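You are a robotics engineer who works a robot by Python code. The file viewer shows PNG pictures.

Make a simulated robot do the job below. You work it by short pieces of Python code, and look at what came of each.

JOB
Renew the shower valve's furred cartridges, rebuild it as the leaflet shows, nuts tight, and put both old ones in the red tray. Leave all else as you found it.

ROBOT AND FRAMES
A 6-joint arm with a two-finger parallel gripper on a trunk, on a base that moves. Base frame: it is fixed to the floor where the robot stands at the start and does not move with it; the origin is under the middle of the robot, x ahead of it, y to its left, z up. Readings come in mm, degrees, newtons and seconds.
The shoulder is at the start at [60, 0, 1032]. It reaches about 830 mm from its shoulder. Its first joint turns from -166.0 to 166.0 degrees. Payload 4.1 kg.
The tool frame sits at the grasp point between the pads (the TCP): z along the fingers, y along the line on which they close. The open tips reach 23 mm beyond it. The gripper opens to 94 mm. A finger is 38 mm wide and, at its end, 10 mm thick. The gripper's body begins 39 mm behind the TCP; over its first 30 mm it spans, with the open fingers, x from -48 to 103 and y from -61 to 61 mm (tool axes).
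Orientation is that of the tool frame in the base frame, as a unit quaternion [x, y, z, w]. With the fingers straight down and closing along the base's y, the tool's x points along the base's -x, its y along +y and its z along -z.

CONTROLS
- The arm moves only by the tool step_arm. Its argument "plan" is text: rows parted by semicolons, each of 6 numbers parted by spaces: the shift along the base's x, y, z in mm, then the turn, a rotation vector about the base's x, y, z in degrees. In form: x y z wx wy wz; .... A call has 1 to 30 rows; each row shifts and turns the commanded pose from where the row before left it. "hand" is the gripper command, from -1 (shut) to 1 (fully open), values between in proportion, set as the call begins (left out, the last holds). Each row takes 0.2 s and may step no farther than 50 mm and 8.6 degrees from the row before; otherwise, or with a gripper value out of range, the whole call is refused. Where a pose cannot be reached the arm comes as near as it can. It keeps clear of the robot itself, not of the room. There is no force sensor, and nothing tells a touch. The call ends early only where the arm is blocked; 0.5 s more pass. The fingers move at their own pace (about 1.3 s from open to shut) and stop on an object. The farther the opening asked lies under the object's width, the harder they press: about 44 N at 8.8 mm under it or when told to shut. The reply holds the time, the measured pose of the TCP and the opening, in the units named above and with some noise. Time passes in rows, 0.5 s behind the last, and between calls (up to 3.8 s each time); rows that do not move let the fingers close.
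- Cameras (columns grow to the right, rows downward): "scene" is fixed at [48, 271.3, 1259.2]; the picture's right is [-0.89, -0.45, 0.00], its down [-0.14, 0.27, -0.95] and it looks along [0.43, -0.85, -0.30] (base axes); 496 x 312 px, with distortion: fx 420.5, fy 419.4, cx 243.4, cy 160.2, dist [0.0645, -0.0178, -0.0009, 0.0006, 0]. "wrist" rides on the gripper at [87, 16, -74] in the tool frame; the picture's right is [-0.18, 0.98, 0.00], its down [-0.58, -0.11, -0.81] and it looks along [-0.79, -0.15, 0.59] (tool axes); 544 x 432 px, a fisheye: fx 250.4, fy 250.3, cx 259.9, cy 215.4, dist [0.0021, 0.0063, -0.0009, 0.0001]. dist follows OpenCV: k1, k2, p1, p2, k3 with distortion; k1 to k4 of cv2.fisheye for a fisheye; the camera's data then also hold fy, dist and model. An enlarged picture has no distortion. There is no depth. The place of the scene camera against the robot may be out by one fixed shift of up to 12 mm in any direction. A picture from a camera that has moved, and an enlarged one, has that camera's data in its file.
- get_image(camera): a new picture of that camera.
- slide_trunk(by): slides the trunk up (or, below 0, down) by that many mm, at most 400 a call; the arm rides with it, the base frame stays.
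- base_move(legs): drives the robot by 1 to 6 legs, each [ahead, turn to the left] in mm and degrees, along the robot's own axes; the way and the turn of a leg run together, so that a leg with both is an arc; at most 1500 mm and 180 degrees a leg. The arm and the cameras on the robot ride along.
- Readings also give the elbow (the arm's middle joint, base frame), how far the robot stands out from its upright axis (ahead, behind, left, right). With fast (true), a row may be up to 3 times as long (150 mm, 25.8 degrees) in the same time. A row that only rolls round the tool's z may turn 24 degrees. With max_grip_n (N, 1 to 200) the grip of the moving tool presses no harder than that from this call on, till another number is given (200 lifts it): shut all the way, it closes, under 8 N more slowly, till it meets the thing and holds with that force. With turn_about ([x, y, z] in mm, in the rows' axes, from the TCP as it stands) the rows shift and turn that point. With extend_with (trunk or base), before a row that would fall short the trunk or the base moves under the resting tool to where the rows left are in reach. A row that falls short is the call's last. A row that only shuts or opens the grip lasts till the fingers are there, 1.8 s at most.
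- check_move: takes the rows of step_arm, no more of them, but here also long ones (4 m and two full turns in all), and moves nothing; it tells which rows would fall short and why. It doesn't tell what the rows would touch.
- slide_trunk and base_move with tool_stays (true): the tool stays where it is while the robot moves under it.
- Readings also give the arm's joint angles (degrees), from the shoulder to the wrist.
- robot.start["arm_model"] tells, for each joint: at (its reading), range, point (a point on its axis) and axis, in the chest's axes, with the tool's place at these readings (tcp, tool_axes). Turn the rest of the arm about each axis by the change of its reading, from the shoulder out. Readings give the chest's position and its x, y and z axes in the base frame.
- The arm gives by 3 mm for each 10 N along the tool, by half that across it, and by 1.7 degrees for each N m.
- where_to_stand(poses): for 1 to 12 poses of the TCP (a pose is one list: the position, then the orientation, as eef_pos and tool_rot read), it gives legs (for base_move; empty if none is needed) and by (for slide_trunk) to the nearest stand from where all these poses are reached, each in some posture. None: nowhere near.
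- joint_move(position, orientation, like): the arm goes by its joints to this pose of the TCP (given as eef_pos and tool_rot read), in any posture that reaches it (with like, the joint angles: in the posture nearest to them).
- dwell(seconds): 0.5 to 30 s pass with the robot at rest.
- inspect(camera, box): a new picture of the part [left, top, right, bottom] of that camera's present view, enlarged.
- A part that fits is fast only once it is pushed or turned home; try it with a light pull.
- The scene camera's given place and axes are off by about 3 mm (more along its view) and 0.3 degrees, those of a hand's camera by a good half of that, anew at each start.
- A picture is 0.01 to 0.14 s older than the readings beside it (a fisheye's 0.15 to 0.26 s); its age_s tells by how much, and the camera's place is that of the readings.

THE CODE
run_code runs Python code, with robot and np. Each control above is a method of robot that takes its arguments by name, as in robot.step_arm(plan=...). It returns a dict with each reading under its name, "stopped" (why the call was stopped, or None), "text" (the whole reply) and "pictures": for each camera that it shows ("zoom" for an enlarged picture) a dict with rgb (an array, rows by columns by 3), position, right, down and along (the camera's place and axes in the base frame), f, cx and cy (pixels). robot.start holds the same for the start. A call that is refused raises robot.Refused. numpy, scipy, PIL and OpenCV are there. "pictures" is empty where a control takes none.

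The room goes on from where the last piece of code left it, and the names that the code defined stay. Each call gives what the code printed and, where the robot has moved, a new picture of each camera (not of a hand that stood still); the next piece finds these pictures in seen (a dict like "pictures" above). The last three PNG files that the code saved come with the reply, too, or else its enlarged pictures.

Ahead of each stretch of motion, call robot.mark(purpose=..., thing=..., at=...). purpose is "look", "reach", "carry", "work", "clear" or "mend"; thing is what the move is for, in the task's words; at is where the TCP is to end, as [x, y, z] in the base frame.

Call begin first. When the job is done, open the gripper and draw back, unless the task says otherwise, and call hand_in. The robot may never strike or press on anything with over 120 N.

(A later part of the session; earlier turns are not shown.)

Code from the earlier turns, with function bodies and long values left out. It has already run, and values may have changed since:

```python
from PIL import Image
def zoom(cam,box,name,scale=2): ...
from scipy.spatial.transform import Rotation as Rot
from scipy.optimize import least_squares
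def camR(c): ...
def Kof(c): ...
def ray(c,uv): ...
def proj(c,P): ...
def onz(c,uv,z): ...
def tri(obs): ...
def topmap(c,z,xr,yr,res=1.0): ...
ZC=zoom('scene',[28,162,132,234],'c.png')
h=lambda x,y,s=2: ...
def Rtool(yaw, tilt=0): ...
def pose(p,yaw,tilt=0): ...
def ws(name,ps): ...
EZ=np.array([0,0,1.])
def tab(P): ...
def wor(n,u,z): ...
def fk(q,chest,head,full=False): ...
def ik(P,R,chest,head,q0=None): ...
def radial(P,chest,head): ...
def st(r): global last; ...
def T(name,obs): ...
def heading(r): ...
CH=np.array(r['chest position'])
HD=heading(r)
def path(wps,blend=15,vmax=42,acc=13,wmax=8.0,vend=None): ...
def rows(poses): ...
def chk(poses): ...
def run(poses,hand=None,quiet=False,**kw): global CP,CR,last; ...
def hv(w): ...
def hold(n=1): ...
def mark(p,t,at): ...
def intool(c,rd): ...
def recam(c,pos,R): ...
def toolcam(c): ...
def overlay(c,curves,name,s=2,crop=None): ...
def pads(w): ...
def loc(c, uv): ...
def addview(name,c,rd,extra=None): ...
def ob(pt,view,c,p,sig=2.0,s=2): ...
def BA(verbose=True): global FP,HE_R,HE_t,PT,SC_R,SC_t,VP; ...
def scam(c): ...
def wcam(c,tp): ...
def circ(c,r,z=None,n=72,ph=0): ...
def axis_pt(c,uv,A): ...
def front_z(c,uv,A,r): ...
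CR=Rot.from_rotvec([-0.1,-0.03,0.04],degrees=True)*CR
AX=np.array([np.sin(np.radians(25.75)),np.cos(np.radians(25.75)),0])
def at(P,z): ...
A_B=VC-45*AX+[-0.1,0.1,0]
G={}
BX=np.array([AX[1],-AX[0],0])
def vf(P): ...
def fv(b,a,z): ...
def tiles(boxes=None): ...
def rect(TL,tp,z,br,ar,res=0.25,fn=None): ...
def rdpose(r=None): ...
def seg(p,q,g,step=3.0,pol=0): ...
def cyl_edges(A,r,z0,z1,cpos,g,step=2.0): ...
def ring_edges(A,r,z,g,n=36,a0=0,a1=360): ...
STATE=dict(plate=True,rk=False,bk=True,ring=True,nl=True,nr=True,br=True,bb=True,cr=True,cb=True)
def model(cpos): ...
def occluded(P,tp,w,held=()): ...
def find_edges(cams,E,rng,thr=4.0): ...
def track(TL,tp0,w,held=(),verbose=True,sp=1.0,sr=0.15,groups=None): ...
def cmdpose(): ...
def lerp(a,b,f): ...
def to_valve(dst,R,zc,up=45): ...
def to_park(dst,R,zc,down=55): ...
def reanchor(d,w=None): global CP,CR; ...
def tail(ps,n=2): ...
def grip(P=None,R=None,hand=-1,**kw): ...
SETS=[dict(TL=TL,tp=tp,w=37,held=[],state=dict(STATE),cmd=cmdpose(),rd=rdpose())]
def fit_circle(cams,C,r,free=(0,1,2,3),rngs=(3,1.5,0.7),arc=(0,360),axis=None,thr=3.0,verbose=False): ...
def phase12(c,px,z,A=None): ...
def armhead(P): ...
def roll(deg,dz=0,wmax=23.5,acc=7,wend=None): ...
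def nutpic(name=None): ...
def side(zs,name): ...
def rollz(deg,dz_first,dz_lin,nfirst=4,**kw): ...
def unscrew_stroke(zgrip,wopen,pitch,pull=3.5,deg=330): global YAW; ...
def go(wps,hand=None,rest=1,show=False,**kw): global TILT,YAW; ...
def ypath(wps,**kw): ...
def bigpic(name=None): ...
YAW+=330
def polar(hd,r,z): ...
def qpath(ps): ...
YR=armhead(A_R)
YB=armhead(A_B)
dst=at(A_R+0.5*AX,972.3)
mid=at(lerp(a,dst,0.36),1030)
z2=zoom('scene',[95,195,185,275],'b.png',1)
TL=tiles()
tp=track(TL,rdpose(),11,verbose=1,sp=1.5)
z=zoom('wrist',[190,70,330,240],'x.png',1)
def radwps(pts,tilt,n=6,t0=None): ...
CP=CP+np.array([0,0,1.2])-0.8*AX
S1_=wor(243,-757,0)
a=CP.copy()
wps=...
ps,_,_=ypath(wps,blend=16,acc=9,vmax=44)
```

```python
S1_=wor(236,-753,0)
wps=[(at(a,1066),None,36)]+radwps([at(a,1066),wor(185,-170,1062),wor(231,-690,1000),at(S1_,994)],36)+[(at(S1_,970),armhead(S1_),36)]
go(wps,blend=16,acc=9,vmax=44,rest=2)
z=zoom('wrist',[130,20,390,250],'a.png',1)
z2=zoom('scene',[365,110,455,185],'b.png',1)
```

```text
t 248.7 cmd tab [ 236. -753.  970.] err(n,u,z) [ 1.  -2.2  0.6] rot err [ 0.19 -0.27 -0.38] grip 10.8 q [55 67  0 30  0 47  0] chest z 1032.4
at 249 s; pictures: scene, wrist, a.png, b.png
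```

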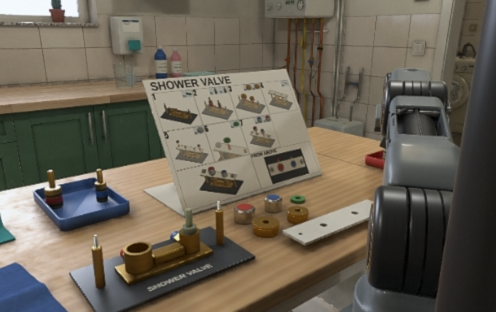

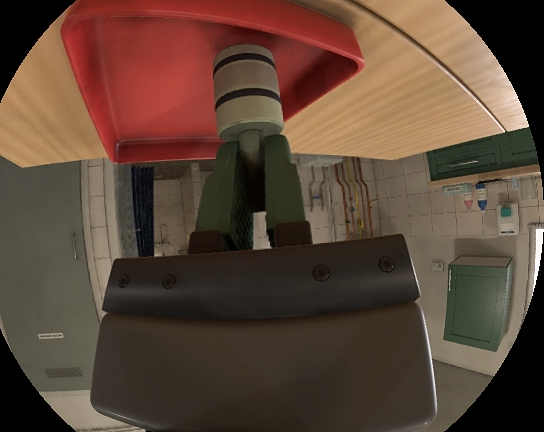

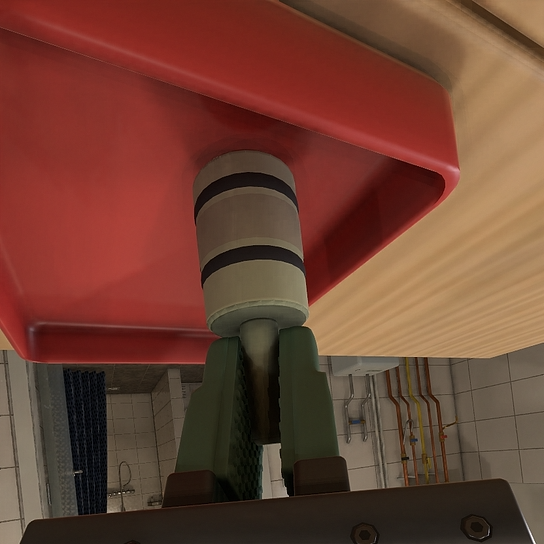

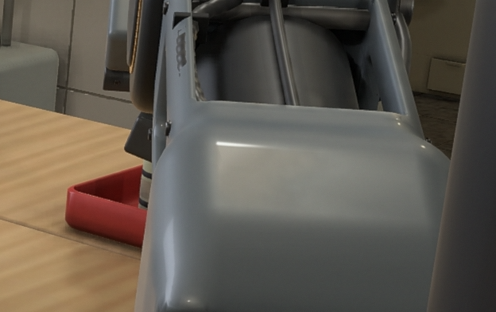

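```python
c=wcam(z,rdpose()); print('rim',tab(onz(c,np.array([(200,95),(400,160),(445,185),(380,255)]),904)))
go([(at(CP,955.5),None)],vmax=5,acc=3,rest=2)
d0=zoom('wrist',[190,30,330,200],'x.png',1)
```

```text
rim [[ 213.71 -722.52  904.  ]
 [ 268.78 -722.16  904.  ]
 [ 290.13 -725.12  904.  ]
 [ 298.44 -762.49  904.  ]]
t 250.2 cmd tab [ 236.  -753.   955.5] err(n,u,z) [-1.3  0.7  4.6] rot err [-0.3  -0.29 -0.31] grip 10.8 q [55 66  0 35  0 43  0] chest z 1032.5
at 250 s; pictures: scene, wrist, x.png
```

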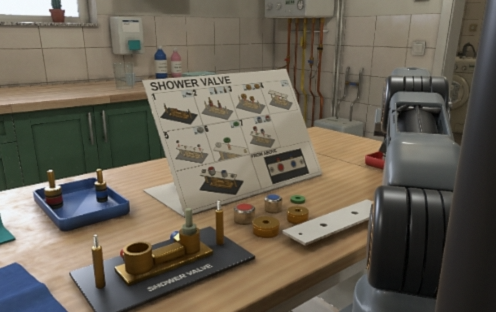

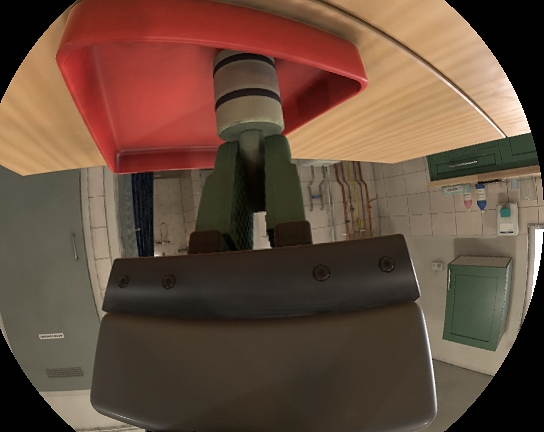

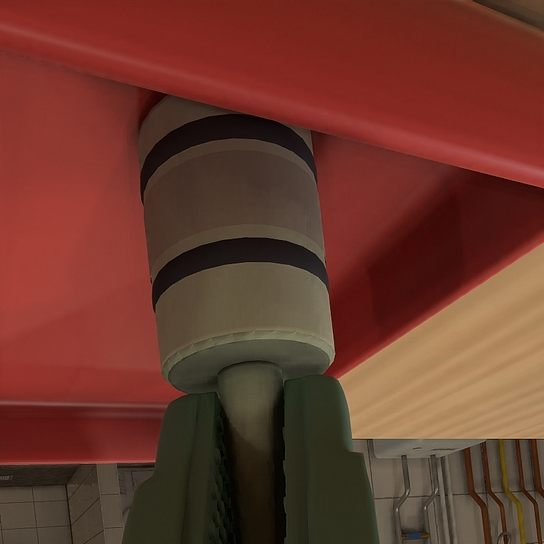

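```python
mark('clear','old cartridge (red side)',CP+[0,0,50])
run([(CP+[0,0,3.0],CR),(CP+[0,0,3.5],CR)],hand=hv(36))
d1=zoom('wrist',[190,30,330,200],'x.png',1)
a=CP.copy(); back=polar(armhead(a),radial(a,CH,HD)[1]-40,1003)
dst=at(A_B,972.0); TB=32
mark('reach','old cartridge (blue side)',dst)
wps=[(back,armhead(back),36)]+radwps([back,wor(170,-200,1030),at(dst,1032)],TB,t0=36)+[(dst,YB,TB)]
ps,_,_=ypath(wps,blend=18,vend=(10,5)); print([tab(p).round().astype(int).tolist() for p,_ in ps]); print(qpath(ps)[::3])
go(wps,blend=18,vend=(10,5),rest=2)
TL=tiles(); tp=track(TL,rdpose(),36,verbose=2,sp=1.5)
SETS.append(dict(TL=TL,tp=tp,w=36,held=[],state=dict(STATE),cmd=cmdpose(),rd=rdpose()))
z=zoom('wrist',[150,40,370,260],'x.png',1); side([d1,z],'x.png')
ZS9=zoom('scene',[100,222,184,275],'b.png')
z2=zoom('scene',[365,120,449,185],'c.png',1)
```

```text
t 250.9 cmd tab [ 236. -753.  959.] err(n,u,z) [-3.1  0.4  0.1] rot err [ 0.11 -0.02 -0.38] grip 36.0 q [55 66  0 34  0 44  0] chest z 1032.4 
[[234, -749, 964], [226, -739, 978], [215, -721, 999], [210, -682, 1005], [207, -641, 1007], [203, -601, 1009], [200, -560, 1011], [197, -520, 1013], [193, -480, 1015], [190, -439, 1018], [187, -399, 1020], [183, -358, 1022], [180, -318, 1024], [176, -277, 1026], [173, -237, 1028], [170, -197, 1030], [167, -156, 1031], [165, -115, 1031], [162, -75, 1032], [161, -60, 1010], [161, -59, 989], [161, -59, 981], [161, -59, 976], [161, -59, 972]]
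[[55, 64, 37, 0, 43, 0, 0], [54, 43, 68, 0, 33, 0, 0], [47, 24, 97, 0, 23, 0, 0], [38, 9, 117, 0, 19, 0, 0], [26, -3, 130, 0, 19, 0, 0], [9, -12, 138, 0, 22, 0, 0], [-11, -13, 138, 0, 23, 0, 0], [-13, -6, 142, 0, 13, 0, 0]]
t 256.2 cmd tab [161.2 -59.5 972. ] err(n,u,z) [-1.8  0.3  0.3] rot err [ 0.29 -0.09 -0.54] grip 36.0 q [-14  -5   0 142   0  11   1] chest z 1032.4 
  track: valve frame [ -2.54 -45.7  972.42] +- [0.1 0.2 0.2] | minus cmd (b,a,z) [-2.41 -0.75  0.42] rot [ 0.39 -0.05 -0.53] | minus reading [-0.61 -1.02  0.12]
   {'bF': (30, -0.04, 0.06), 'bL': (18, -0.08, 0.02), 'bR': (36, 0.37, 0.09), 'postLL': (27, 0.03, 0.06), 'postLR': (27, -0.01, 0.03), 'postRL': (27, 0.04, 0.04), 'postRR': (27, -0.1, 0.04), 'qL': (9, 0.1, 0.07), 'qR': (8, -0.34, 0.01), 'txtA': (7, -0.44, 0.35), 'txtB': (84, -0.05, 0.3)}
at 256 s; pictures: scene, wrist, x.png, b.png, c.png
```

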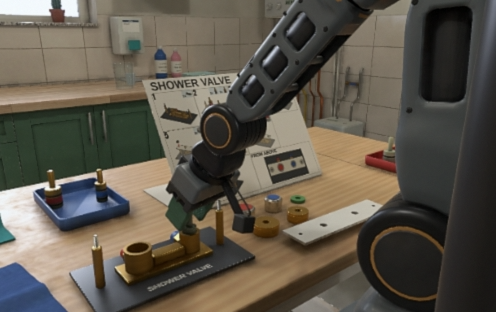

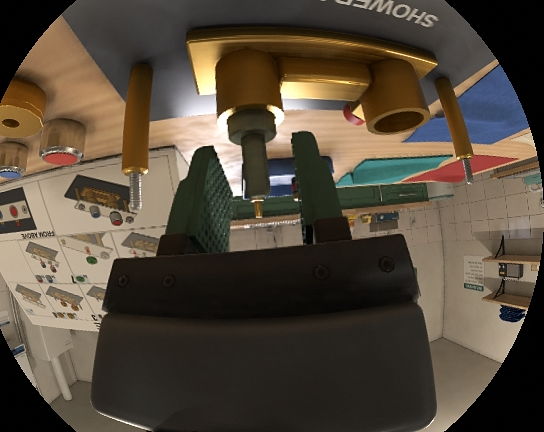

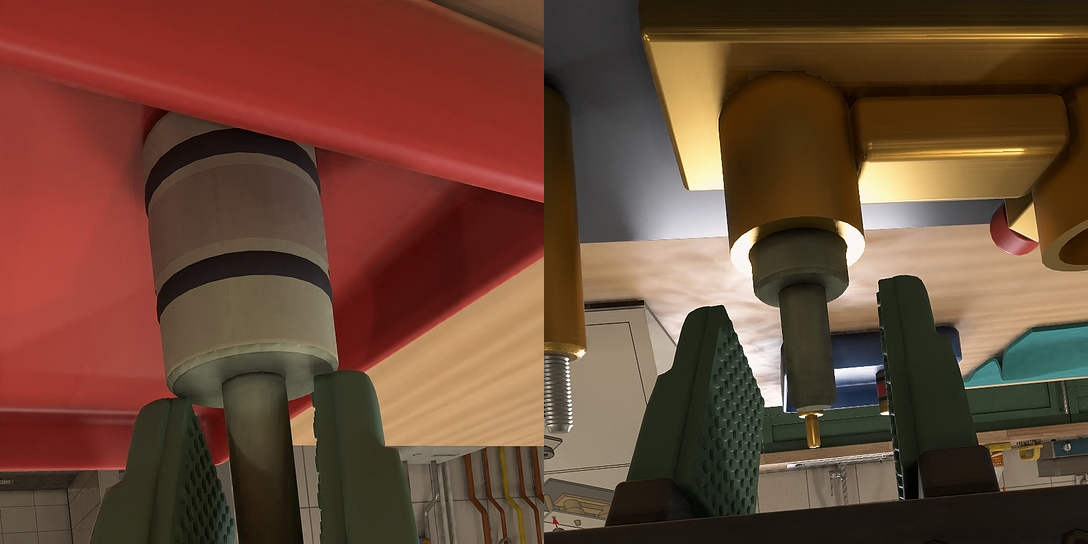

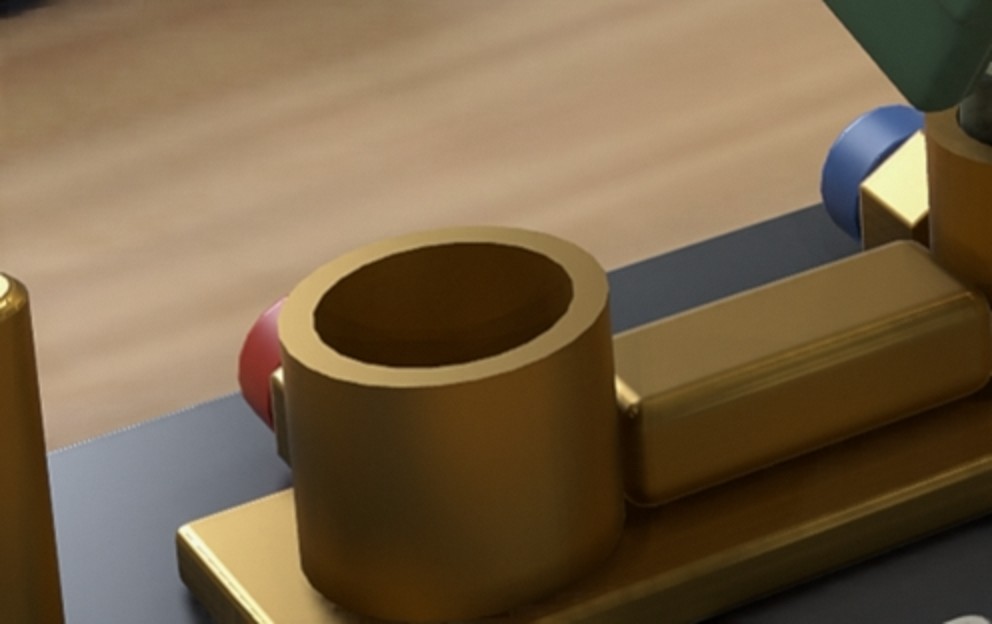

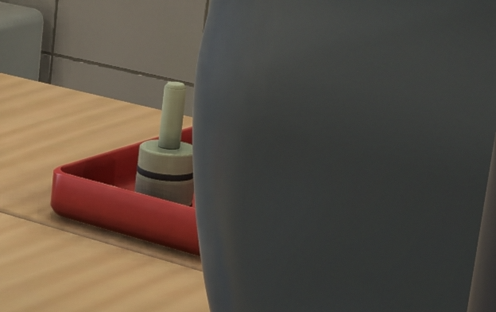

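```python
run([(CP+2.2*BX+0.7*AX+[0,0,0.3],CR)],quiet=True)
grip()
TL=tiles(); tp=track(TL,rdpose(),11,verbose=1,sp=1.5); TP_OLD_B=tp; CMD_OLD_B=CP.copy()
SETS.append(dict(TL=TL,tp=tp,w=11,held=[],state=dict(STATE),cmd=cmdpose(),rd=rdpose()))
G['oldb']=zoom('wrist',[190,70,330,240],'x.png',1)
mark('work','old cartridge (blue side)',CP+[0,0,45])
go([(CP+[0,0,14],None)],vmax=4,acc=3,rest=0)
z=zoom('wrist',[190,70,330,240],'x.png',1); side([G['oldb'],z],'x.png')
```

```text
t 257.7 cmd tab [163.4 -58.9 972.3] err(n,u,z) [-2.7 -0.3  1.4] rot err [ 0.29 -0.09 -0.54] grip 10.8 q [-14  -5   0 142   0  11   1] chest z 1032.4 
  track: valve frame [ -1.09 -44.99 971.97] +- [0.1 0.2 0.1] | minus cmd (b,a,z) [-3.16 -0.74 -0.33] rot [ 0.36 -0.01 -0.54] | minus reading [-0.45 -0.38 -1.73]
t 258.9 cmd tab [163.4 -58.9 986.3] err(n,u,z) [-0.6  0.1  0. ] rot err [ 0.45  0.48 -0.51] grip 10.8 q [-14  -6   0 141   0  14   0] chest z 1032.4
at 259 s; pictures: scene, wrist, x.png
```

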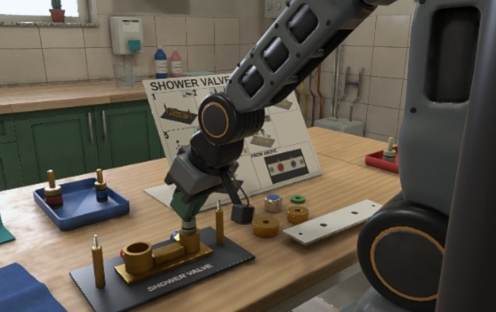

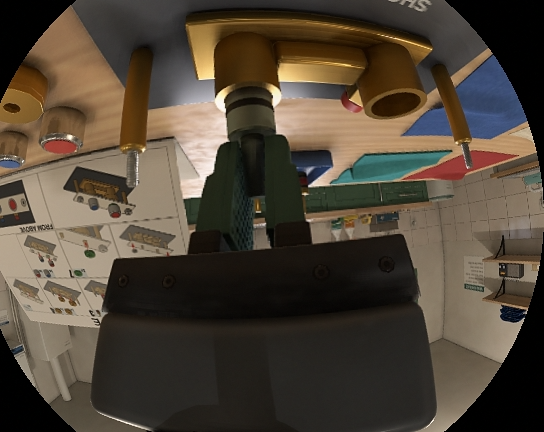

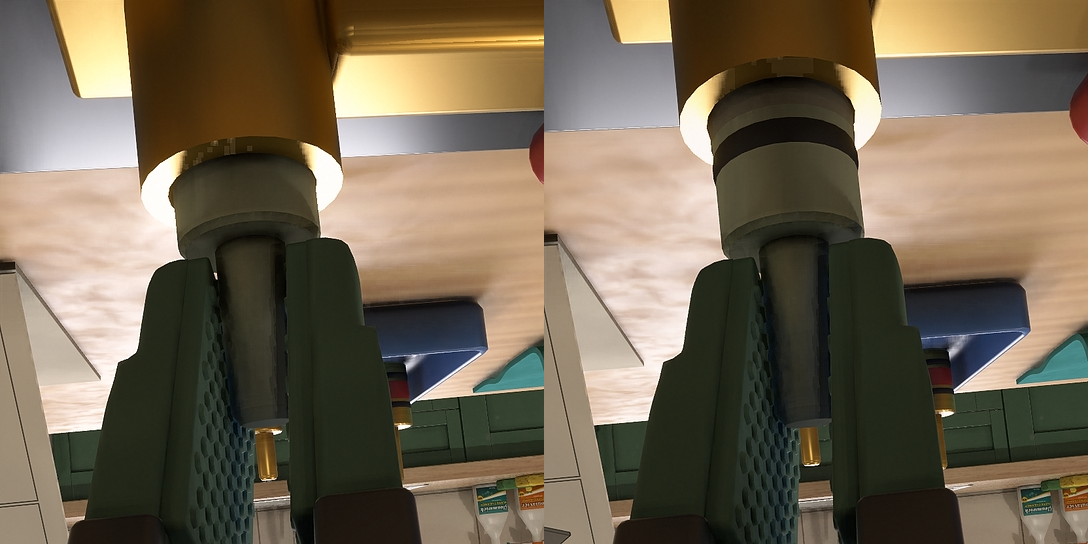

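```python
STATE['cb']=False
S2_=wor(185,-753,0); a=at(A_B+0.8*BX,0)
mark('carry','old cartridge (blue side)',at(S2_,957))
wps=[(at(a,1066),None,TB)]+radwps([at(a,1066),wor(168,-190,1062),wor(183,-690,1000),at(S2_,994)],TB)+[(at(S2_,956.8),armhead(S2_),TB)]
go(wps,blend=16,acc=9,vmax=44,vend=(10,4),rest=1,show=False)
d0=zoom('wrist',[170,20,370,220],'x.png',1)
```

```text
t 264.4 cmd tab [ 185.  -753.   956.8] err(n,u,z) [-1.6  1.4  1.5] rot err [ 0.1  -0.28 -0.19] grip 10.8 q [59 59  0 46  0 43  0] chest z 1032.5
at 264 s; pictures: scene, wrist, x.png
```

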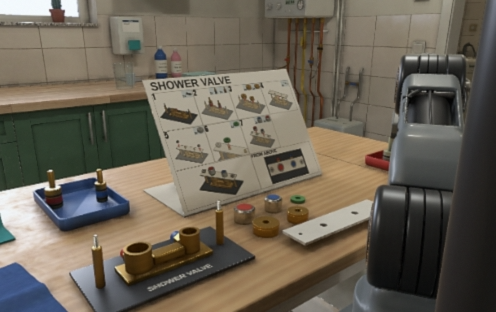

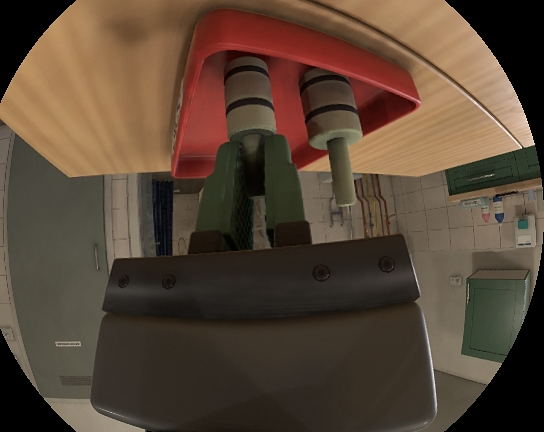

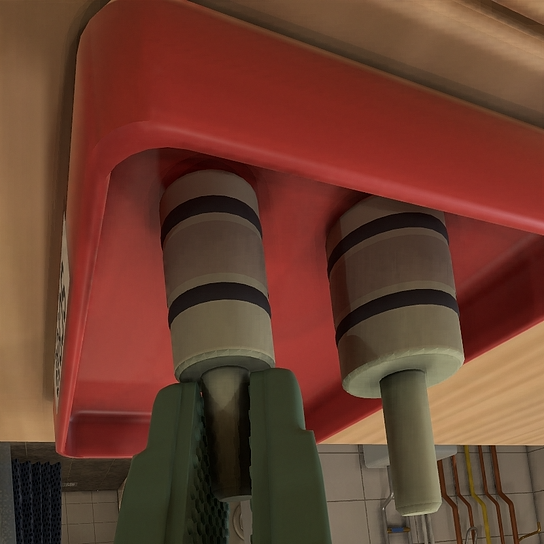

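```python
mark('clear','old cartridge (blue side)',CP+[0,0,45])
run([(CP+[0,0,1.0],CR),(CP+[0,0,1.0],CR)],hand=hv(34))
d1=zoom('wrist',[170,20,370,220],'x.png',1)
a=CP.copy(); back=polar(armhead(a),radial(a,CH,HD)[1]-40,1003)
NB=at(PT['bstem'],957.5); TN=28; yb,rb=radial(NB,CH,HD); pre=polar(yb,rb-22,975)
mark('reach','new cartridge (blue)',NB)
wps=[(back,armhead(back),TB)]+radwps([back,wor(185,-230,1032),polar(yb,440,1035),pre],TN,t0=TB)
ps,_,_=ypath(wps,blend=45); print([tab(p).round().astype(int).tolist() for p,_ in ps]); print(qpath(ps)[::3]); chk(ps)
```

```text
t 265.3 cmd tab [ 185.  -753.   957.8] err(n,u,z) [-2.   0.   3.4] rot err [ 0.1  -0.28 -0.19] grip 33.9 q [59 59  0 46  0 43  0] chest z 1032.4 
[[183, -749, 963], [176, -738, 977], [168, -715, 997], [166, -676, 1005], [168, -635, 1008], [170, -594, 1010], [171, -553, 1013], [173, -512, 1015], [175, -471, 1018], [176, -430, 1020], [178, -389, 1023], [180, -348, 1025], [182, -307, 1027], [184, -266, 1030], [189, -225, 1032], [203, -186, 1033], [218, -148, 1034], [234, -110, 1034], [258, -78, 1032], [296, -67, 1022], [335, -60, 1011], [374, -54, 1001], [413, -48, 990], [443, -43, 982], [461, -40, 977], [468, -39, 975]]
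[[59, 57, 48, 0, 42, 0, 0], [56, 38, 75, 0, 35, 0, 0], [49, 21, 100, 0, 27, 0, 0], [38, 7, 118, 0, 24, 0, 0], [24, -3, 128, 0, 25, 0, 0], [6, -6, 130, 0, 26, 0, 0], [-8, 5, 118, 0, 28, 0, 0], [-9, 27, 93, 0, 32, 0, 0], [-9, 45, 67, 0, 40, 0, 0]]
26 rows: every row is in reach
at 265 s; pictures: scene, wrist, x.png
```

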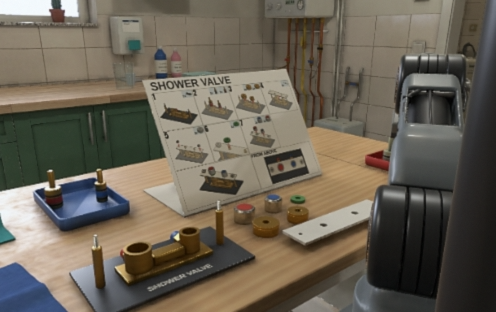

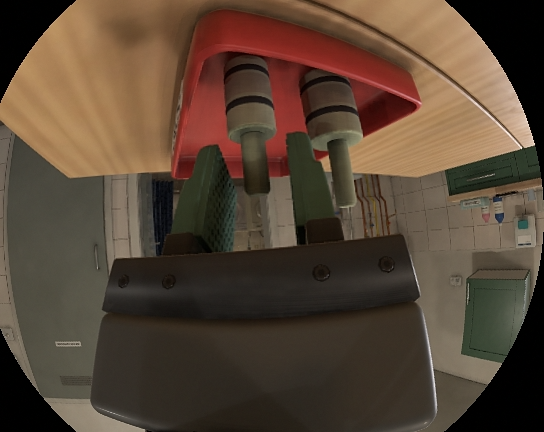

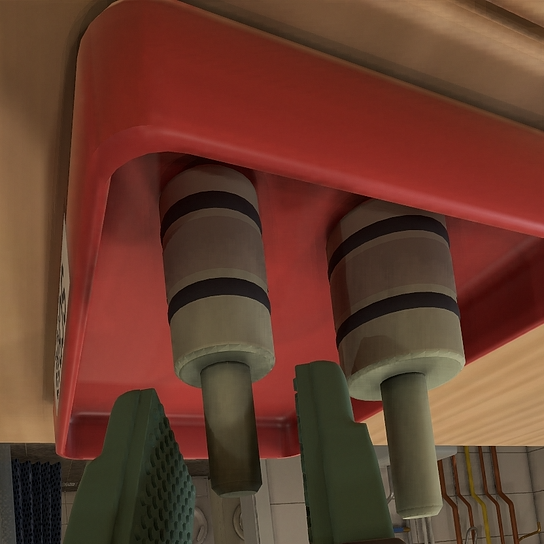

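```python
wps=[(back,armhead(back),TB)]+radwps([back,wor(185,-230,1032),polar(yb+4,440,1035),pre],TN,t0=TB)
go(wps,blend=45,rest=2)
ZN=zoom('wrist',[200,70,330,200],'a.png')
ZNs=zoom('scene',[60,140,144,215],'b.png')
```

```text
t 271.0 cmd tab [467.5 -39.5 975. ] err(n,u,z) [-0.5  1.2  0.3] rot err [ 0.16  0.19 -0.3 ] grip 33.9 q [-9 47  0 64  0 41  0] chest z 1032.4
at 271 s; pictures: scene, wrist, a.png, b.png
```

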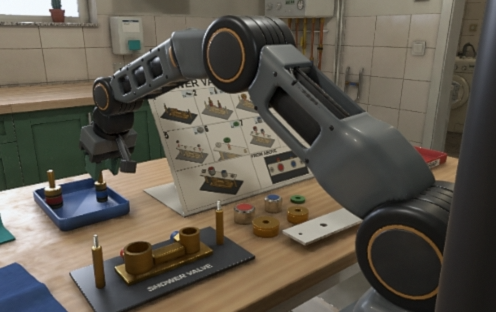

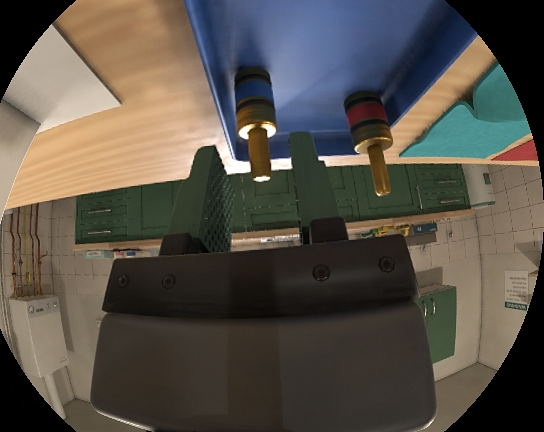

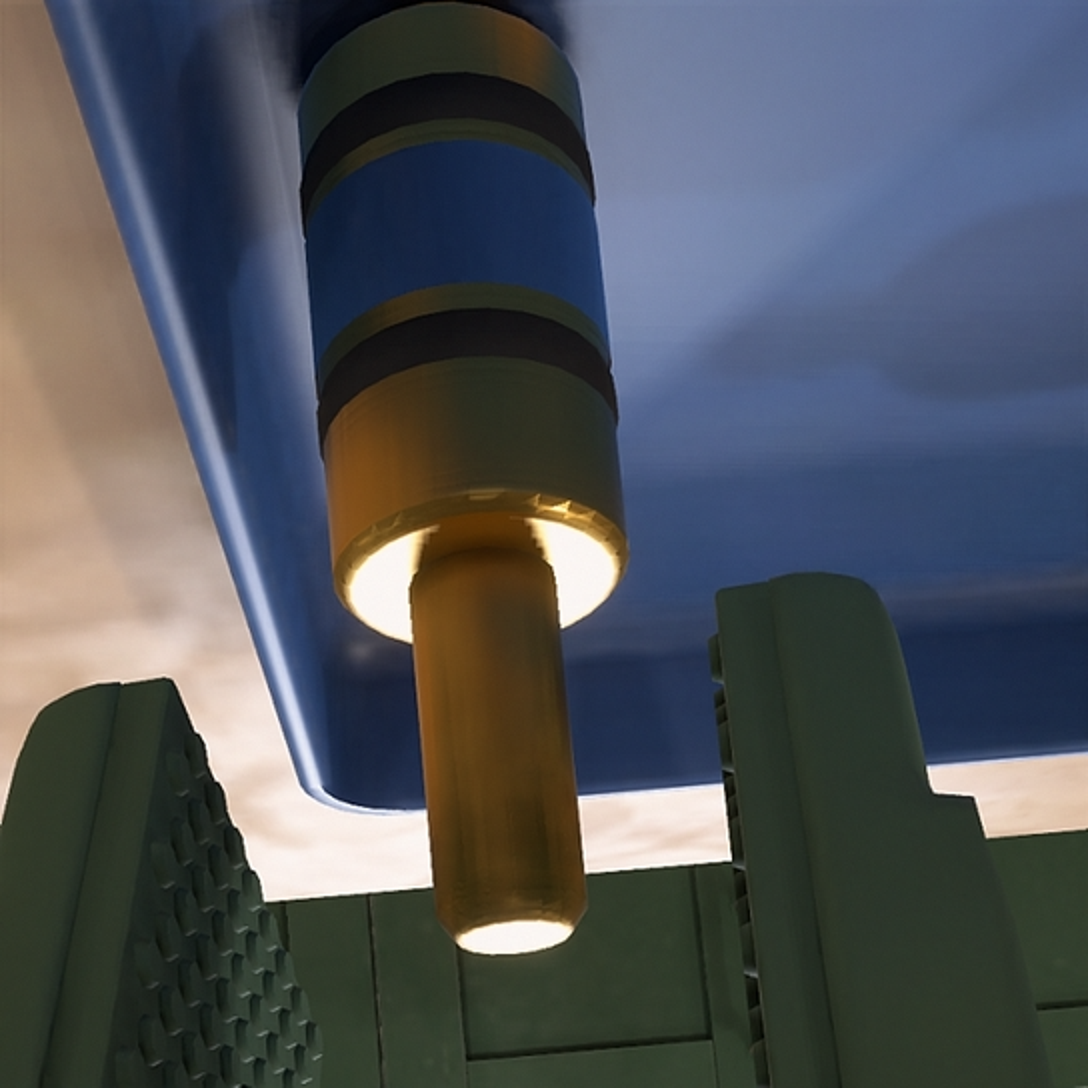

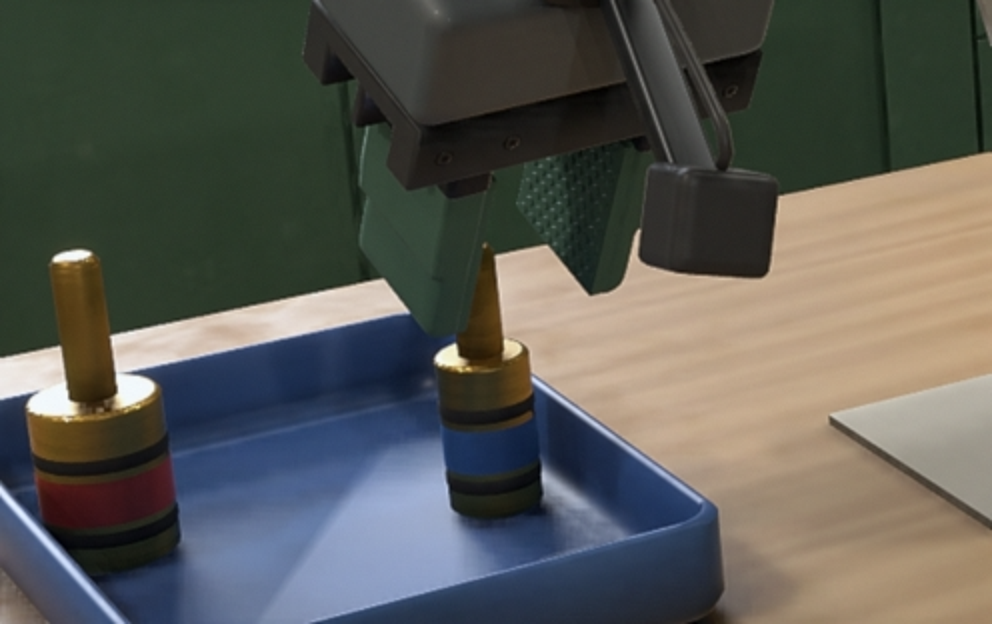

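```python
ZN2=zoom('wrist',[325,80,425,210],'a.png',1)
tpn=(0.5*(rdpose()[0]+CP),Rot.concatenate([CR,Rot.from_quat(last['tool_rot'])]).mean().as_matrix()); tpn=(tpn[0],rdpose()[1])
cw=wcam(ZN,tpn); cs=scam(ZC)
P,e=tri([(cw,h(515,937)),(cs,h(652,66))]); print('blue top',tab(P),e)
def fit_vcyl(cams,A,parts,rngs=(2.5,1.2,0.6),tilt=False,verbose=True,occ=None):
    "vertical stack of cylinders [(r,z0,z1)] seen by cams: fits axis x,y (and lean)"
    x=np.zeros(4); zm=np.mean([(p[1]+p[2])/2 for p in parts])
    def geo(x,c,pl):
        ax=np.array([x[2]/100,x[3]/100,1.]); ax/=np.linalg.norm(ax); o=[]
        for r_,z_,s in pl:
            C=np.array([A[0]+x[0],A[1]+x[1],zm])+ax*(z_-zm); d=c['position']-C; d-=ax*(d@ax); D=np.linalg.norm(d); d/=D; n=np.cross(ax,d); cs_=r_/D
            o.append(C+r_*(cs_*d+s*np.sqrt(1-cs_**2)*n))
        return np.array(o),ax
    PL=[[(r_,z_,s) for r_,z0,z1 in parts for z_ in np.arange(z0,z1,1.0) for s in (1,-1)] for c in cams]
    for rng in rngs:
        Fs=[]
        for i,(c,pl) in enumerate(zip(cams,PL)):
            P,ax=geo(x,c,pl); F=find_edges([c],[(p,ax,'s',0) for p in P],rng,3.0)
            if occ: F=[f for f in F if not occ(i,pl[f[0]])]
            Fs.append(F)
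        def f(y,split=False):
            xx=np.r_[y,np.zeros(4-len(y))]; o=[]
            for c,pl,F in zip(cams,PL,Fs):
                P,ax=geo(xx,c,[pl[k] for k,_,_ in F]); D=np.array([d for _,d,_ in F])@camR(c).T; N=np.cross(ax,P-c['position']); N/=np.linalg.norm(N,axis=1)[:,None]
                o.append(np.sum(N*D,1)*np.linalg.norm(P-c['position'],axis=1))
            return o if split else np.r_[np.concatenate(o),y[:2]*0.01,y[2:]*0.02]
        s=least_squares(f,x[:4 if tilt else 2],loss='cauchy',f_scale=max(0.1,rng/5)); x[:len(s.x)]=s.x
    if verbose:
        for o,pl,F in zip(f(s.x,True),PL,Fs):
            key=np.array([pl[k][0]*pl[k][2] for k,_,_ in F]); print('   ',{float(k):(int((key==k).sum()),round(float(np.median(o[key==k])),2)) for k in np.unique(key)})
    return np.array([A[0]+x[0],A[1]+x[1],zm]),np.degrees(x[2:]/100)
C,_=fit_vcyl([cw,cs],P,[(12,886,924),(6,931,952)]); print('blue axis',tab(C)); NBa=C
C,_=fit_vcyl([cw],P,[(12,886,924),(6,931,952)]); print('blue axis wrist only',tab(C))
print('top',axis_pt(cw,h(515,937),NBa),'bottom',front_z(cw,h(448,2),NBa,12),'bands',[round(front_z(cw,h(*p),NBa,r_),1) for p,r_ in [((455,73),12.2),((458,119),12.2),((460,140),12),((470,283),12),((472,308),12.2),((475,357),12.2),((485,489),12)]])
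cw2=wcam(ZN2,tpn); C,_=fit_vcyl([cw2,cs],PT['rstem'],[(16,892,924),(6,933,960)]); print('red axis',tab(C)); NRa=C
```

```text
blue top [489.13 -36.04 957.49] [0.8, 0.8]
    {-12.0: (38, 0.11), -6.0: (21, -0.12), 6.0: (21, 0.05), 12.0: (38, -0.01)}
    {-12.0: (36, -0.08), -6.0: (19, -0.2), 6.0: (21, 0.05), 12.0: (37, 0.04)}
blue axis [488.91 -36.22 923.25]
    {-12.0: (38, 0.11), -6.0: (21, -0.13), 6.0: (21, 0.04), 12.0: (38, -0.01)}
blue axis wrist only [488.92 -36.22 923.25]
top (0.09630007440428887, 958.4360170439567) bottom 887.2560903978102 bands [893.6, 897.5, 899.2, 911.2, 913.4, 917.4, 927.9]
    {-16.0: (32, 0.21), -6.0: (27, -0.03), 6.0: (27, 0.08), 16.0: (32, -0.16)}
    {-16.0: (29, 0.08), -6.0: (27, -0.09), 6.0: (27, 0.07), 16.0: (32, 0.04)}
red axis [520.85  52.73 927.25]
at 271 s; pictures: a.png
```

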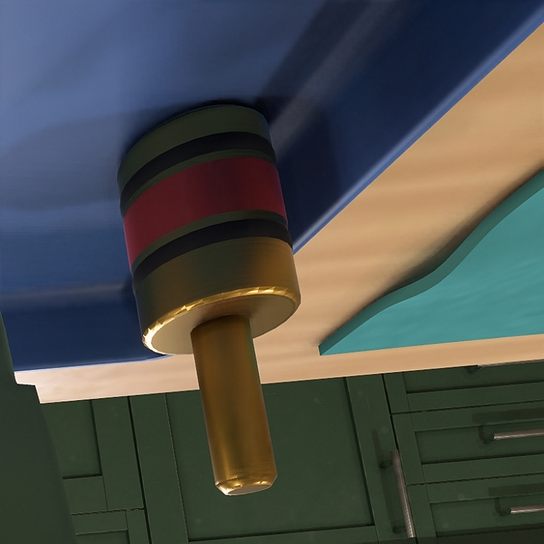

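```python
dst=CP+(at(NBa,959.2)-tpn[0])
go([(dst,None)],vmax=12,acc=6,rest=2)
def cart_in_tool(cams,r,Ls,tilt,x0=None,rngs=(3,1.5,0.7,0.5),stem=True,verbose=True,zmin=2):
    "fit the cartridge in tool axes. returns body-top centre and up axis"
    t=np.radians(tilt); up0=np.array([-np.sin(t),0,-np.cos(t)]); e1=np.array([-np.cos(t),0,np.sin(t)]); e2=np.array([0,1.,0])
    x=np.zeros(5) if x0 is None else x0.copy()
    def frame(x):
        up=up0+e1*np.radians(x[3])+e2*np.radians(x[4]); up/=np.linalg.norm(up); return -31*up0+e1*x[0]+e2*x[1]+up0*x[2],up
    def geo(x,c):
        C,up=frame(x); P=[];Tn=[];g=[]
        d=c['position']-C; d-=up*(d@up); D=np.linalg.norm(d); d/=D; n=np.cross(up,d)
        for r_,zs,nm in [(r,[z-42 for z in np.arange(zmin,41,1.0) if not(6<z<12 or 26<z<32)],'body')]+([(6,np.arange(4,Ls-4,1.0),'stem')] if stem else []):
            for s in (1,-1):
                for z_ in zs: k=r_/D; P.append(C+up*z_+r_*(k*d+s*np.sqrt(1-k*k)*n)); Tn.append(up); g.append(nm+'+-'[s<0])
        for z_,r_ in ARCS:
            if z_<zmin: continue
            for a in np.radians(np.arange(-65,66,6.5)):
                P.append(C+up*(z_-42)+(r+r_)*(np.cos(a)*d+np.sin(a)*n)); Tn.append(-np.sin(a)*d+np.cos(a)*n); g.append('arc%g'%z_)
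        return np.array(P),np.array(Tn),np.array(g)
    for rng in rngs:
        Fs=[]
        for c in cams:
            P,Tn,g=geo(x,c); Fs.append(find_edges([c],[(p,t_,'',0) for p,t_ in zip(P,Tn)],rng,2.5))
        def f(x,split=False):
            o=[];gs=[]
            for c,F in zip(cams,Fs):
                P,Tn,g=geo(x,c); k=[i for i,_,_ in F]; P,Tn=P[k],Tn[k]; D=np.array([d for _,d,_ in F])@camR(c).T; N=np.cross(Tn,P-c['position']); N/=np.linalg.norm(N,axis=1)[:,None]
                o.append(np.sum(N*D,1)*np.linalg.norm(P-c['position'],axis=1)); gs.append(g[k])
            return (np.concatenate(o),np.concatenate(gs)) if split else np.r_[np.concatenate(o),x[:3]*0.02,x[3:]*0.08]
        x=least_squares(f,x,loss='cauchy',f_scale=max(0.08,rng/5)).x
    if verbose:
        o,g=f(x,True); print('  cart: ahead,left,up',x[:3],'lean ahead,left',x[3:],{str(k):(int((g==k).sum()),round(float(np.median(o[g==k])),2)) for k in np.unique(g)})
    return x,frame(x)
ARCS=[(7.1,0.2),(11.0,0.2),(12.7,0),(24.7,0),(27.0,0.2),(31.0,0.2)]
def cartpic(name=None):
    z=robot.inspect(camera='wrist',box=[200,35,310,175])['pictures']['zoom']
    if name: Image.fromarray(z['rgb']).save(name)
    return z
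c0=cartpic('a.png'); x,_=cart_in_tool([toolcam(c0)],12,30,TN)
```

```text
t 272.5 cmd tab [489.2 -36.8 959. ] err(n,u,z) [ 0.8 -0.5  2. ] rot err [ 0.14  0.08 -0.29] grip 33.9 q [-9 53  0 56  0 43  0] chest z 1032.4 
  cart: ahead,left,up [ 0.62  0.59 -2.81] lean ahead,left [ 0.   -0.04] {'arc11': (20, 0.05), 'arc12.7': (20, -0.05), 'arc24.7': (21, -0.02), 'arc27': (19, 0.03), 'arc31': (21, 0.01), 'arc7.1': (21, -0.01), 'body+': (29, -0.05), 'body-': (29, 0.08), 'stem+': (16, 0.03), 'stem-': (17, -0.08)}
at 273 s; pictures: scene, wrist, a.png
```

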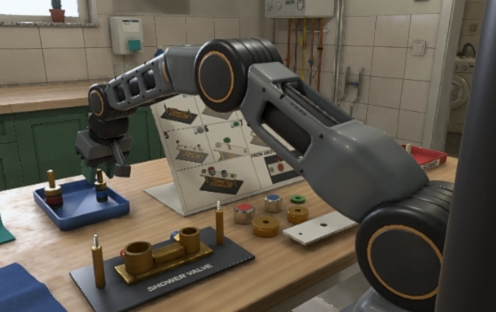

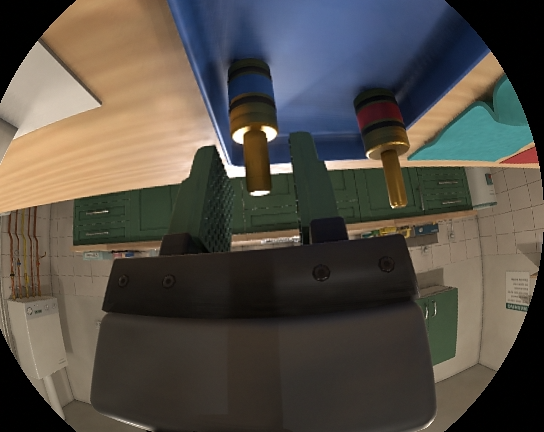

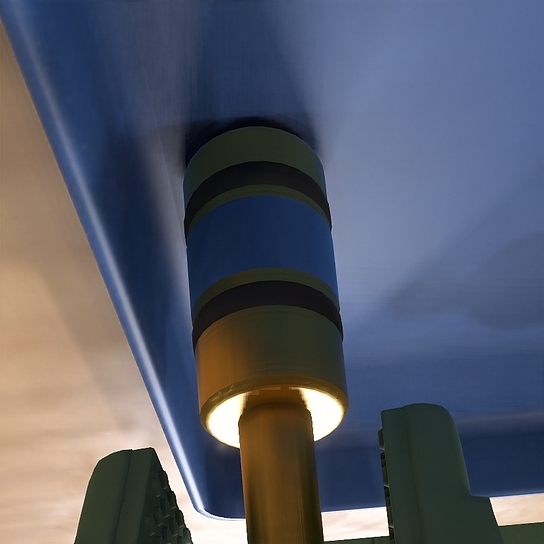

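```python
LEFT=lambda yaw: np.array([-np.sin(np.radians(yaw)),np.cos(np.radians(yaw)),0]); AHEAD=lambda yaw: np.array([np.cos(np.radians(yaw)),np.sin(np.radians(yaw)),0])
run([(CP+0.6*LEFT(YAW)+[0,0,-2.0],CR)],quiet=True)
grip()
c1=cartpic(); x,_=cart_in_tool([toolcam(c1)],12,30,TN,stem=False)
a=CP.copy(); off=42+31-x[2]; print('bottom below TCP',off)
dst=at(A_B,931.3+off+7)-x[0]*AHEAD(YB)
mark('carry','new cartridge (blue)',at(dst,899.2+off))
up=polar(yb,rb-6,1012)
wps=[(up,yb,TN)]+radwps([up,polar(yb+3,520,1035),at(dst,1040)],TN)+[(dst,YB,TN)]
ps,_,_=ypath(wps,blend=18,acc=9,vend=(8,5)); print([tab(p).round().astype(int).tolist() for p,_ in ps]); print(qpath(ps)[::3])
go(wps,blend=18,acc=9,vend=(8,5),rest=3)
c2=cartpic(); xB,_=cart_in_tool([toolcam(c2)],12,30,TN,x0=x,stem=False); side([c1,c2],'a.png')
z2=zoom('scene',[150,190,234,250],'b.png')
```

```text
t 274.0 cmd tab [489.1 -36.2 957. ] err(n,u,z) [ 1.  -0.   0.5] rot err [ 0.14  0.08 -0.29] grip 10.9 q [-9 53  0 56  0 43  0] chest z 1032.4 
  cart: ahead,left,up [-0.96 -0.25  0.13] lean ahead,left [-0.33  0.22] {'arc11': (20, 0.06), 'arc12.7': (21, -0.04), 'arc24.7': (21, -0.02), 'arc27': (19, 0.01), 'arc31': (20, -0.01), 'arc7.1': (21, -0.01), 'body+': (29, 0.01), 'body-': (29, -0.0)}
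bottom below TCP 72.87400891200173
[[489, -36, 962], [487, -36, 974], [485, -37, 995], [468, -37, 1014], [431, -36, 1019], [391, -36, 1025], [352, -35, 1031], [312, -36, 1035], [273, -42, 1037], [233, -48, 1038], [200, -53, 1039], [174, -57, 1039], [163, -59, 1029], [162, -59, 1020], [162, -59, 1015], [162, -59, 1011]]
[[-9, 53, 56, 0, 43, 0, 0], [-9, 45, 61, 0, 46, 0, 0], [-11, 22, 95, 0, 35, 0, 0], [-13, 1, 121, 0, 30, 0, 0], [-13, -11, 135, 0, 28, 0, 0], [-13, -9, 137, 0, 24, 0, 0]]
t 277.9 cmd tab [ 162.1  -59.3 1011.2] err(n,u,z) [-2.3  0.2  1.6] rot err [ 0.41 -0.05 -0.18] grip 10.9 q [-14  -9   0 137   1  24   0] chest z 1032.4 
  cart: ahead,left,up [-0.91 -0.26  0.05] lean ahead,left [-0.29  0.18] {'arc11': (19, 0.05), 'arc12.7': (21, -0.04), 'arc24.7': (21, -0.03), 'arc27': (21, 0.03), 'arc31': (21, 0.0), 'arc7.1': (21, -0.01), 'body+': (29, -0.02), 'body-': (29, -0.01)}
at 278 s; pictures: scene, wrist, a.png, b.png
```

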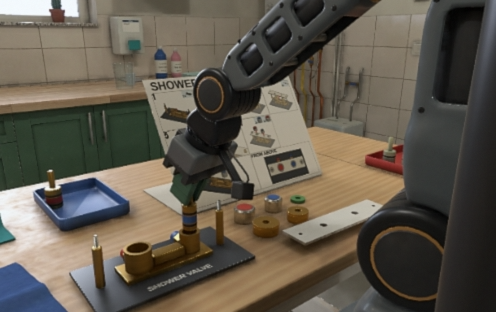

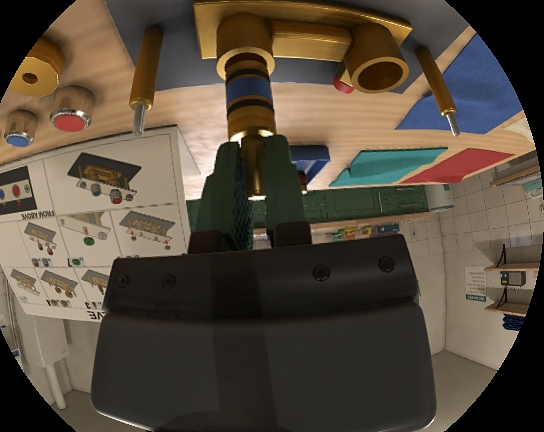

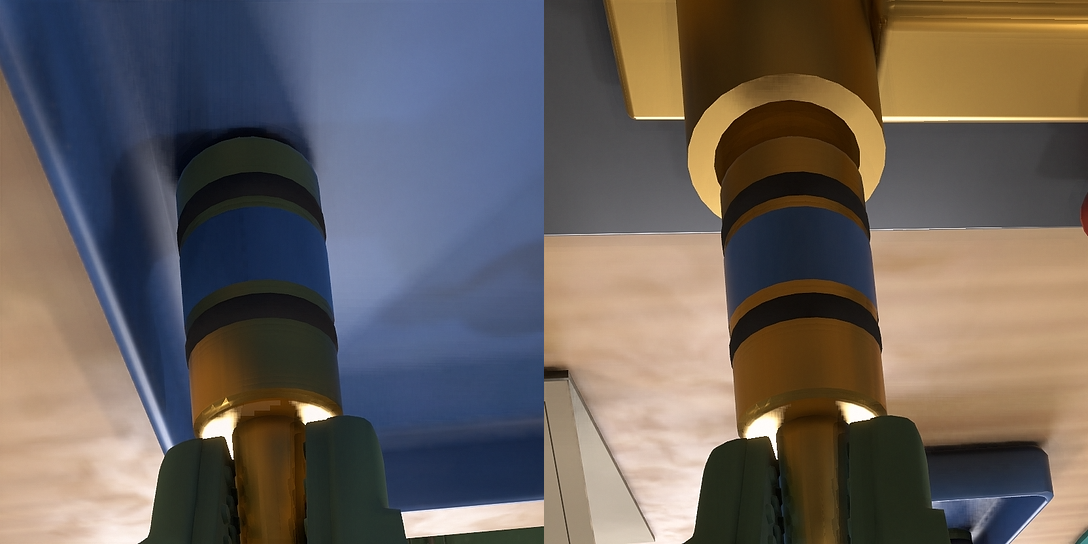

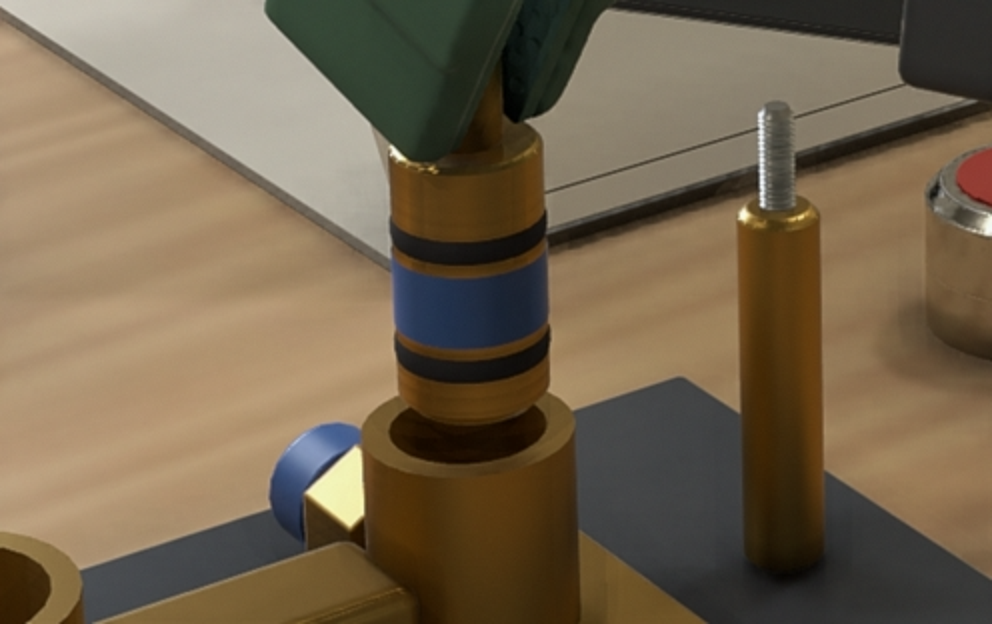

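```python
def side_offset(c,A,r,z0,z1,rngs=(3,1.2,0.6),excl=None):
    "sideways offset (to the picture ray's left) of a vertical cylinder from axis A, at z0 and z1"
    d=at(A,0)-at(c['position'],0); D=np.linalg.norm(d); d/=D; l=np.cross(EZ,d); x=np.zeros(3); zs=np.arange(z0,z1,0.7)
    if excl: zs=np.array([z for z in zs if not excl(z)])
    zm=(z0+z1)/2
    for rng in rngs:
        S=[(z,s) for z in zs for s in (1,-1)]; k=r/D
        E=[(at(A,z)+l*(x[0]+x[1]*(z-zm)/100)+(r+x[2])*(-k*d+s*np.sqrt(1-k*k)*l),EZ,'',0) for z,s in S]
        F=find_edges([c],E,rng,2.0); M=np.array([[1,(S[i][0]-zm)/100,S[i][1]] for i,_,_ in F]); 
        y=np.array([o*np.sign(np.cross(EZ,E[i][0]-c['position'])@l) for i,_,o in F])
        s=least_squares(lambda p:np.r_[M@p-y,(x[1]+p[1])*0.03,(x[2]+p[2])*0.5],np.zeros(3),loss='cauchy',f_scale=max(0.1,rng/5)); x+=s.x
    return l,x[0],x[1],x[2],(int((M[:,2]>0).sum()),int((M[:,2]<0).sum())),round(float(np.median(abs(s.fun))),2)
def align_cart(A,r,rh,zs,hz=(912,929)):
    cs=scam(zs); cw=wcam(cartpic('x.png'),rdpose()); zb=last['eef_pos'][2]-off; rowsA=[]; b=[]
    for nm,c in (('wrist',cw),('scene',cs)):
        l,o1,t1,dr1,n1,m1=side_offset(c,A,r,zb+3,zb+39,excl=lambda z:(5<z-zb<13 or 25<z-zb<33))
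        l,o2,t2,dr2,n2,m2=side_offset(c,A,rh,*hz)
        ob=o1-t1*21/100; print(nm,'cart bottom %.2f lean %.2f deg dr %.2f'%(ob,np.degrees(t1/100),dr1),n1,m1,'| housing %.2f lean %.2f dr %.2f'%(o2,np.degrees(t2/100),dr2),n2,m2)
        rowsA.append(l[:2]); b.append(ob-o2)
    e=np.r_[np.linalg.solve(np.array(rowsA),b),0]; print('offset of cartridge from bore (b,a)',(e@BX).round(2),(e@AX).round(2)); return e
e=align_cart(A_B,12,17,z2,hz=(920,930))
TL=tiles(); tp=track(TL,rdpose(),11,held=[(np.zeros(3),np.array([np.sin(np.radians(TN)),0,np.cos(np.radians(TN))]),12,0,73)],verbose=2,sp=1.5)
C,up=cart_in_tool([toolcam(c2)],12,30,TN,x0=xB,stem=False,verbose=False)[1]
print('bottom by tracker',vf(tp[0]+tp[1]@(C-42*up)),'axis',(tp[1]@up)@BX*57.3,(tp[1]@up)@AX*57.3,'bore',vf(A_B))
```

```text
wrist cart bottom 0.57 lean -0.42 deg dr 0.29 (29, 29) 0.08 | housing 0.28 lean 0.61 dr -0.16 (15, 14) 0.03
scene cart bottom -1.19 lean -0.16 deg dr 0.06 (29, 29) 0.09 | housing 0.26 lean -0.25 dr -0.12 (15, 15) 0.05
offset of cartridge from bore (b,a) -2.95 -0.03
  track: valve frame [  -1.87  -45.13 1012.34] +- [0.2 0.2 0.2] | minus cmd (b,a,z) [-2.67 -0.43  1.17] rot [ 0.45 -0.06 -0.36] | minus reading [-0.34 -0.53 -0.46]
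   {'bF': (35, -0.05, 0.15), 'bL': (18, -0.01, 0.02), 'bR': (32, 0.07, 0.08), 'postLL': (27, 0.03, 0.06), 'postLR': (27, 0.0, 0.04), 'postRL': (27, 0.07, 0.06), 'postRR': (27, -0.11, 0.04), 'qL': (8, 0.01, 0.12), 'qR': (18, -0.21, 0.26), 'txtA': (2, -0.52, 0.06), 'txtB': (38, -0.28, 0.14)}
bottom by tracker [ -2.64 -45.15 939.41] axis -0.20184111533467972 -0.32140296058337714 bore [ -0.13 -44.95 972.57]
at 278 s; pictures: x.png
```

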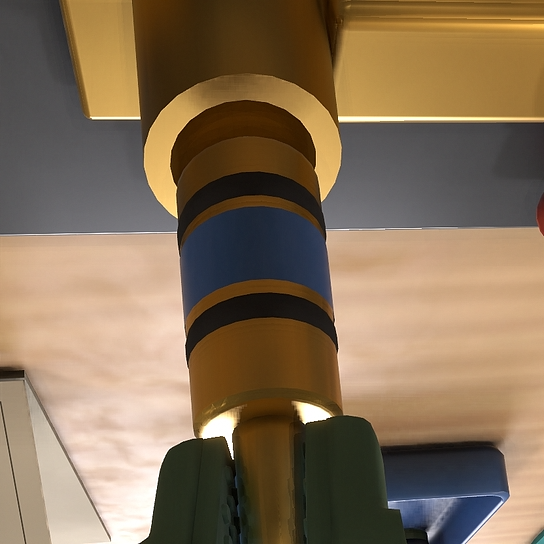

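```python
run(tail([(CP+1.8*BX+[0,0,-2.5],CR),(CP+2.8*BX+0.1*AX+[0,0,-5.5],CR)],3))
z2=zoom('scene',[150,190,234,250],'b.png',1)
e=align_cart(A_B,12,17,z2,hz=(918,928))
```

```text
t 279.0 cmd tab [ 164.9  -59.3 1005.7] err(n,u,z) [-0.6 -0.6  1.2] rot err [ 0.41 -0.05 -0.18] grip 10.9 q [-13  -8   0 137   1  23  -1] chest z 1032.4 
wrist cart bottom -0.46 lean -0.57 deg dr -0.17 (29, 29) 0.06 | housing 0.28 lean -0.08 dr -0.30 (15, 15) 0.02
scene cart bottom -0.08 lean -0.40 deg dr -0.02 (29, 29) 0.09 | housing 0.26 lean -0.21 dr -0.13 (15, 15) 0.03
offset of cartridge from bore (b,a) 0.54 -0.68
at 279 s; pictures: scene, wrist, b.png, x.png
```

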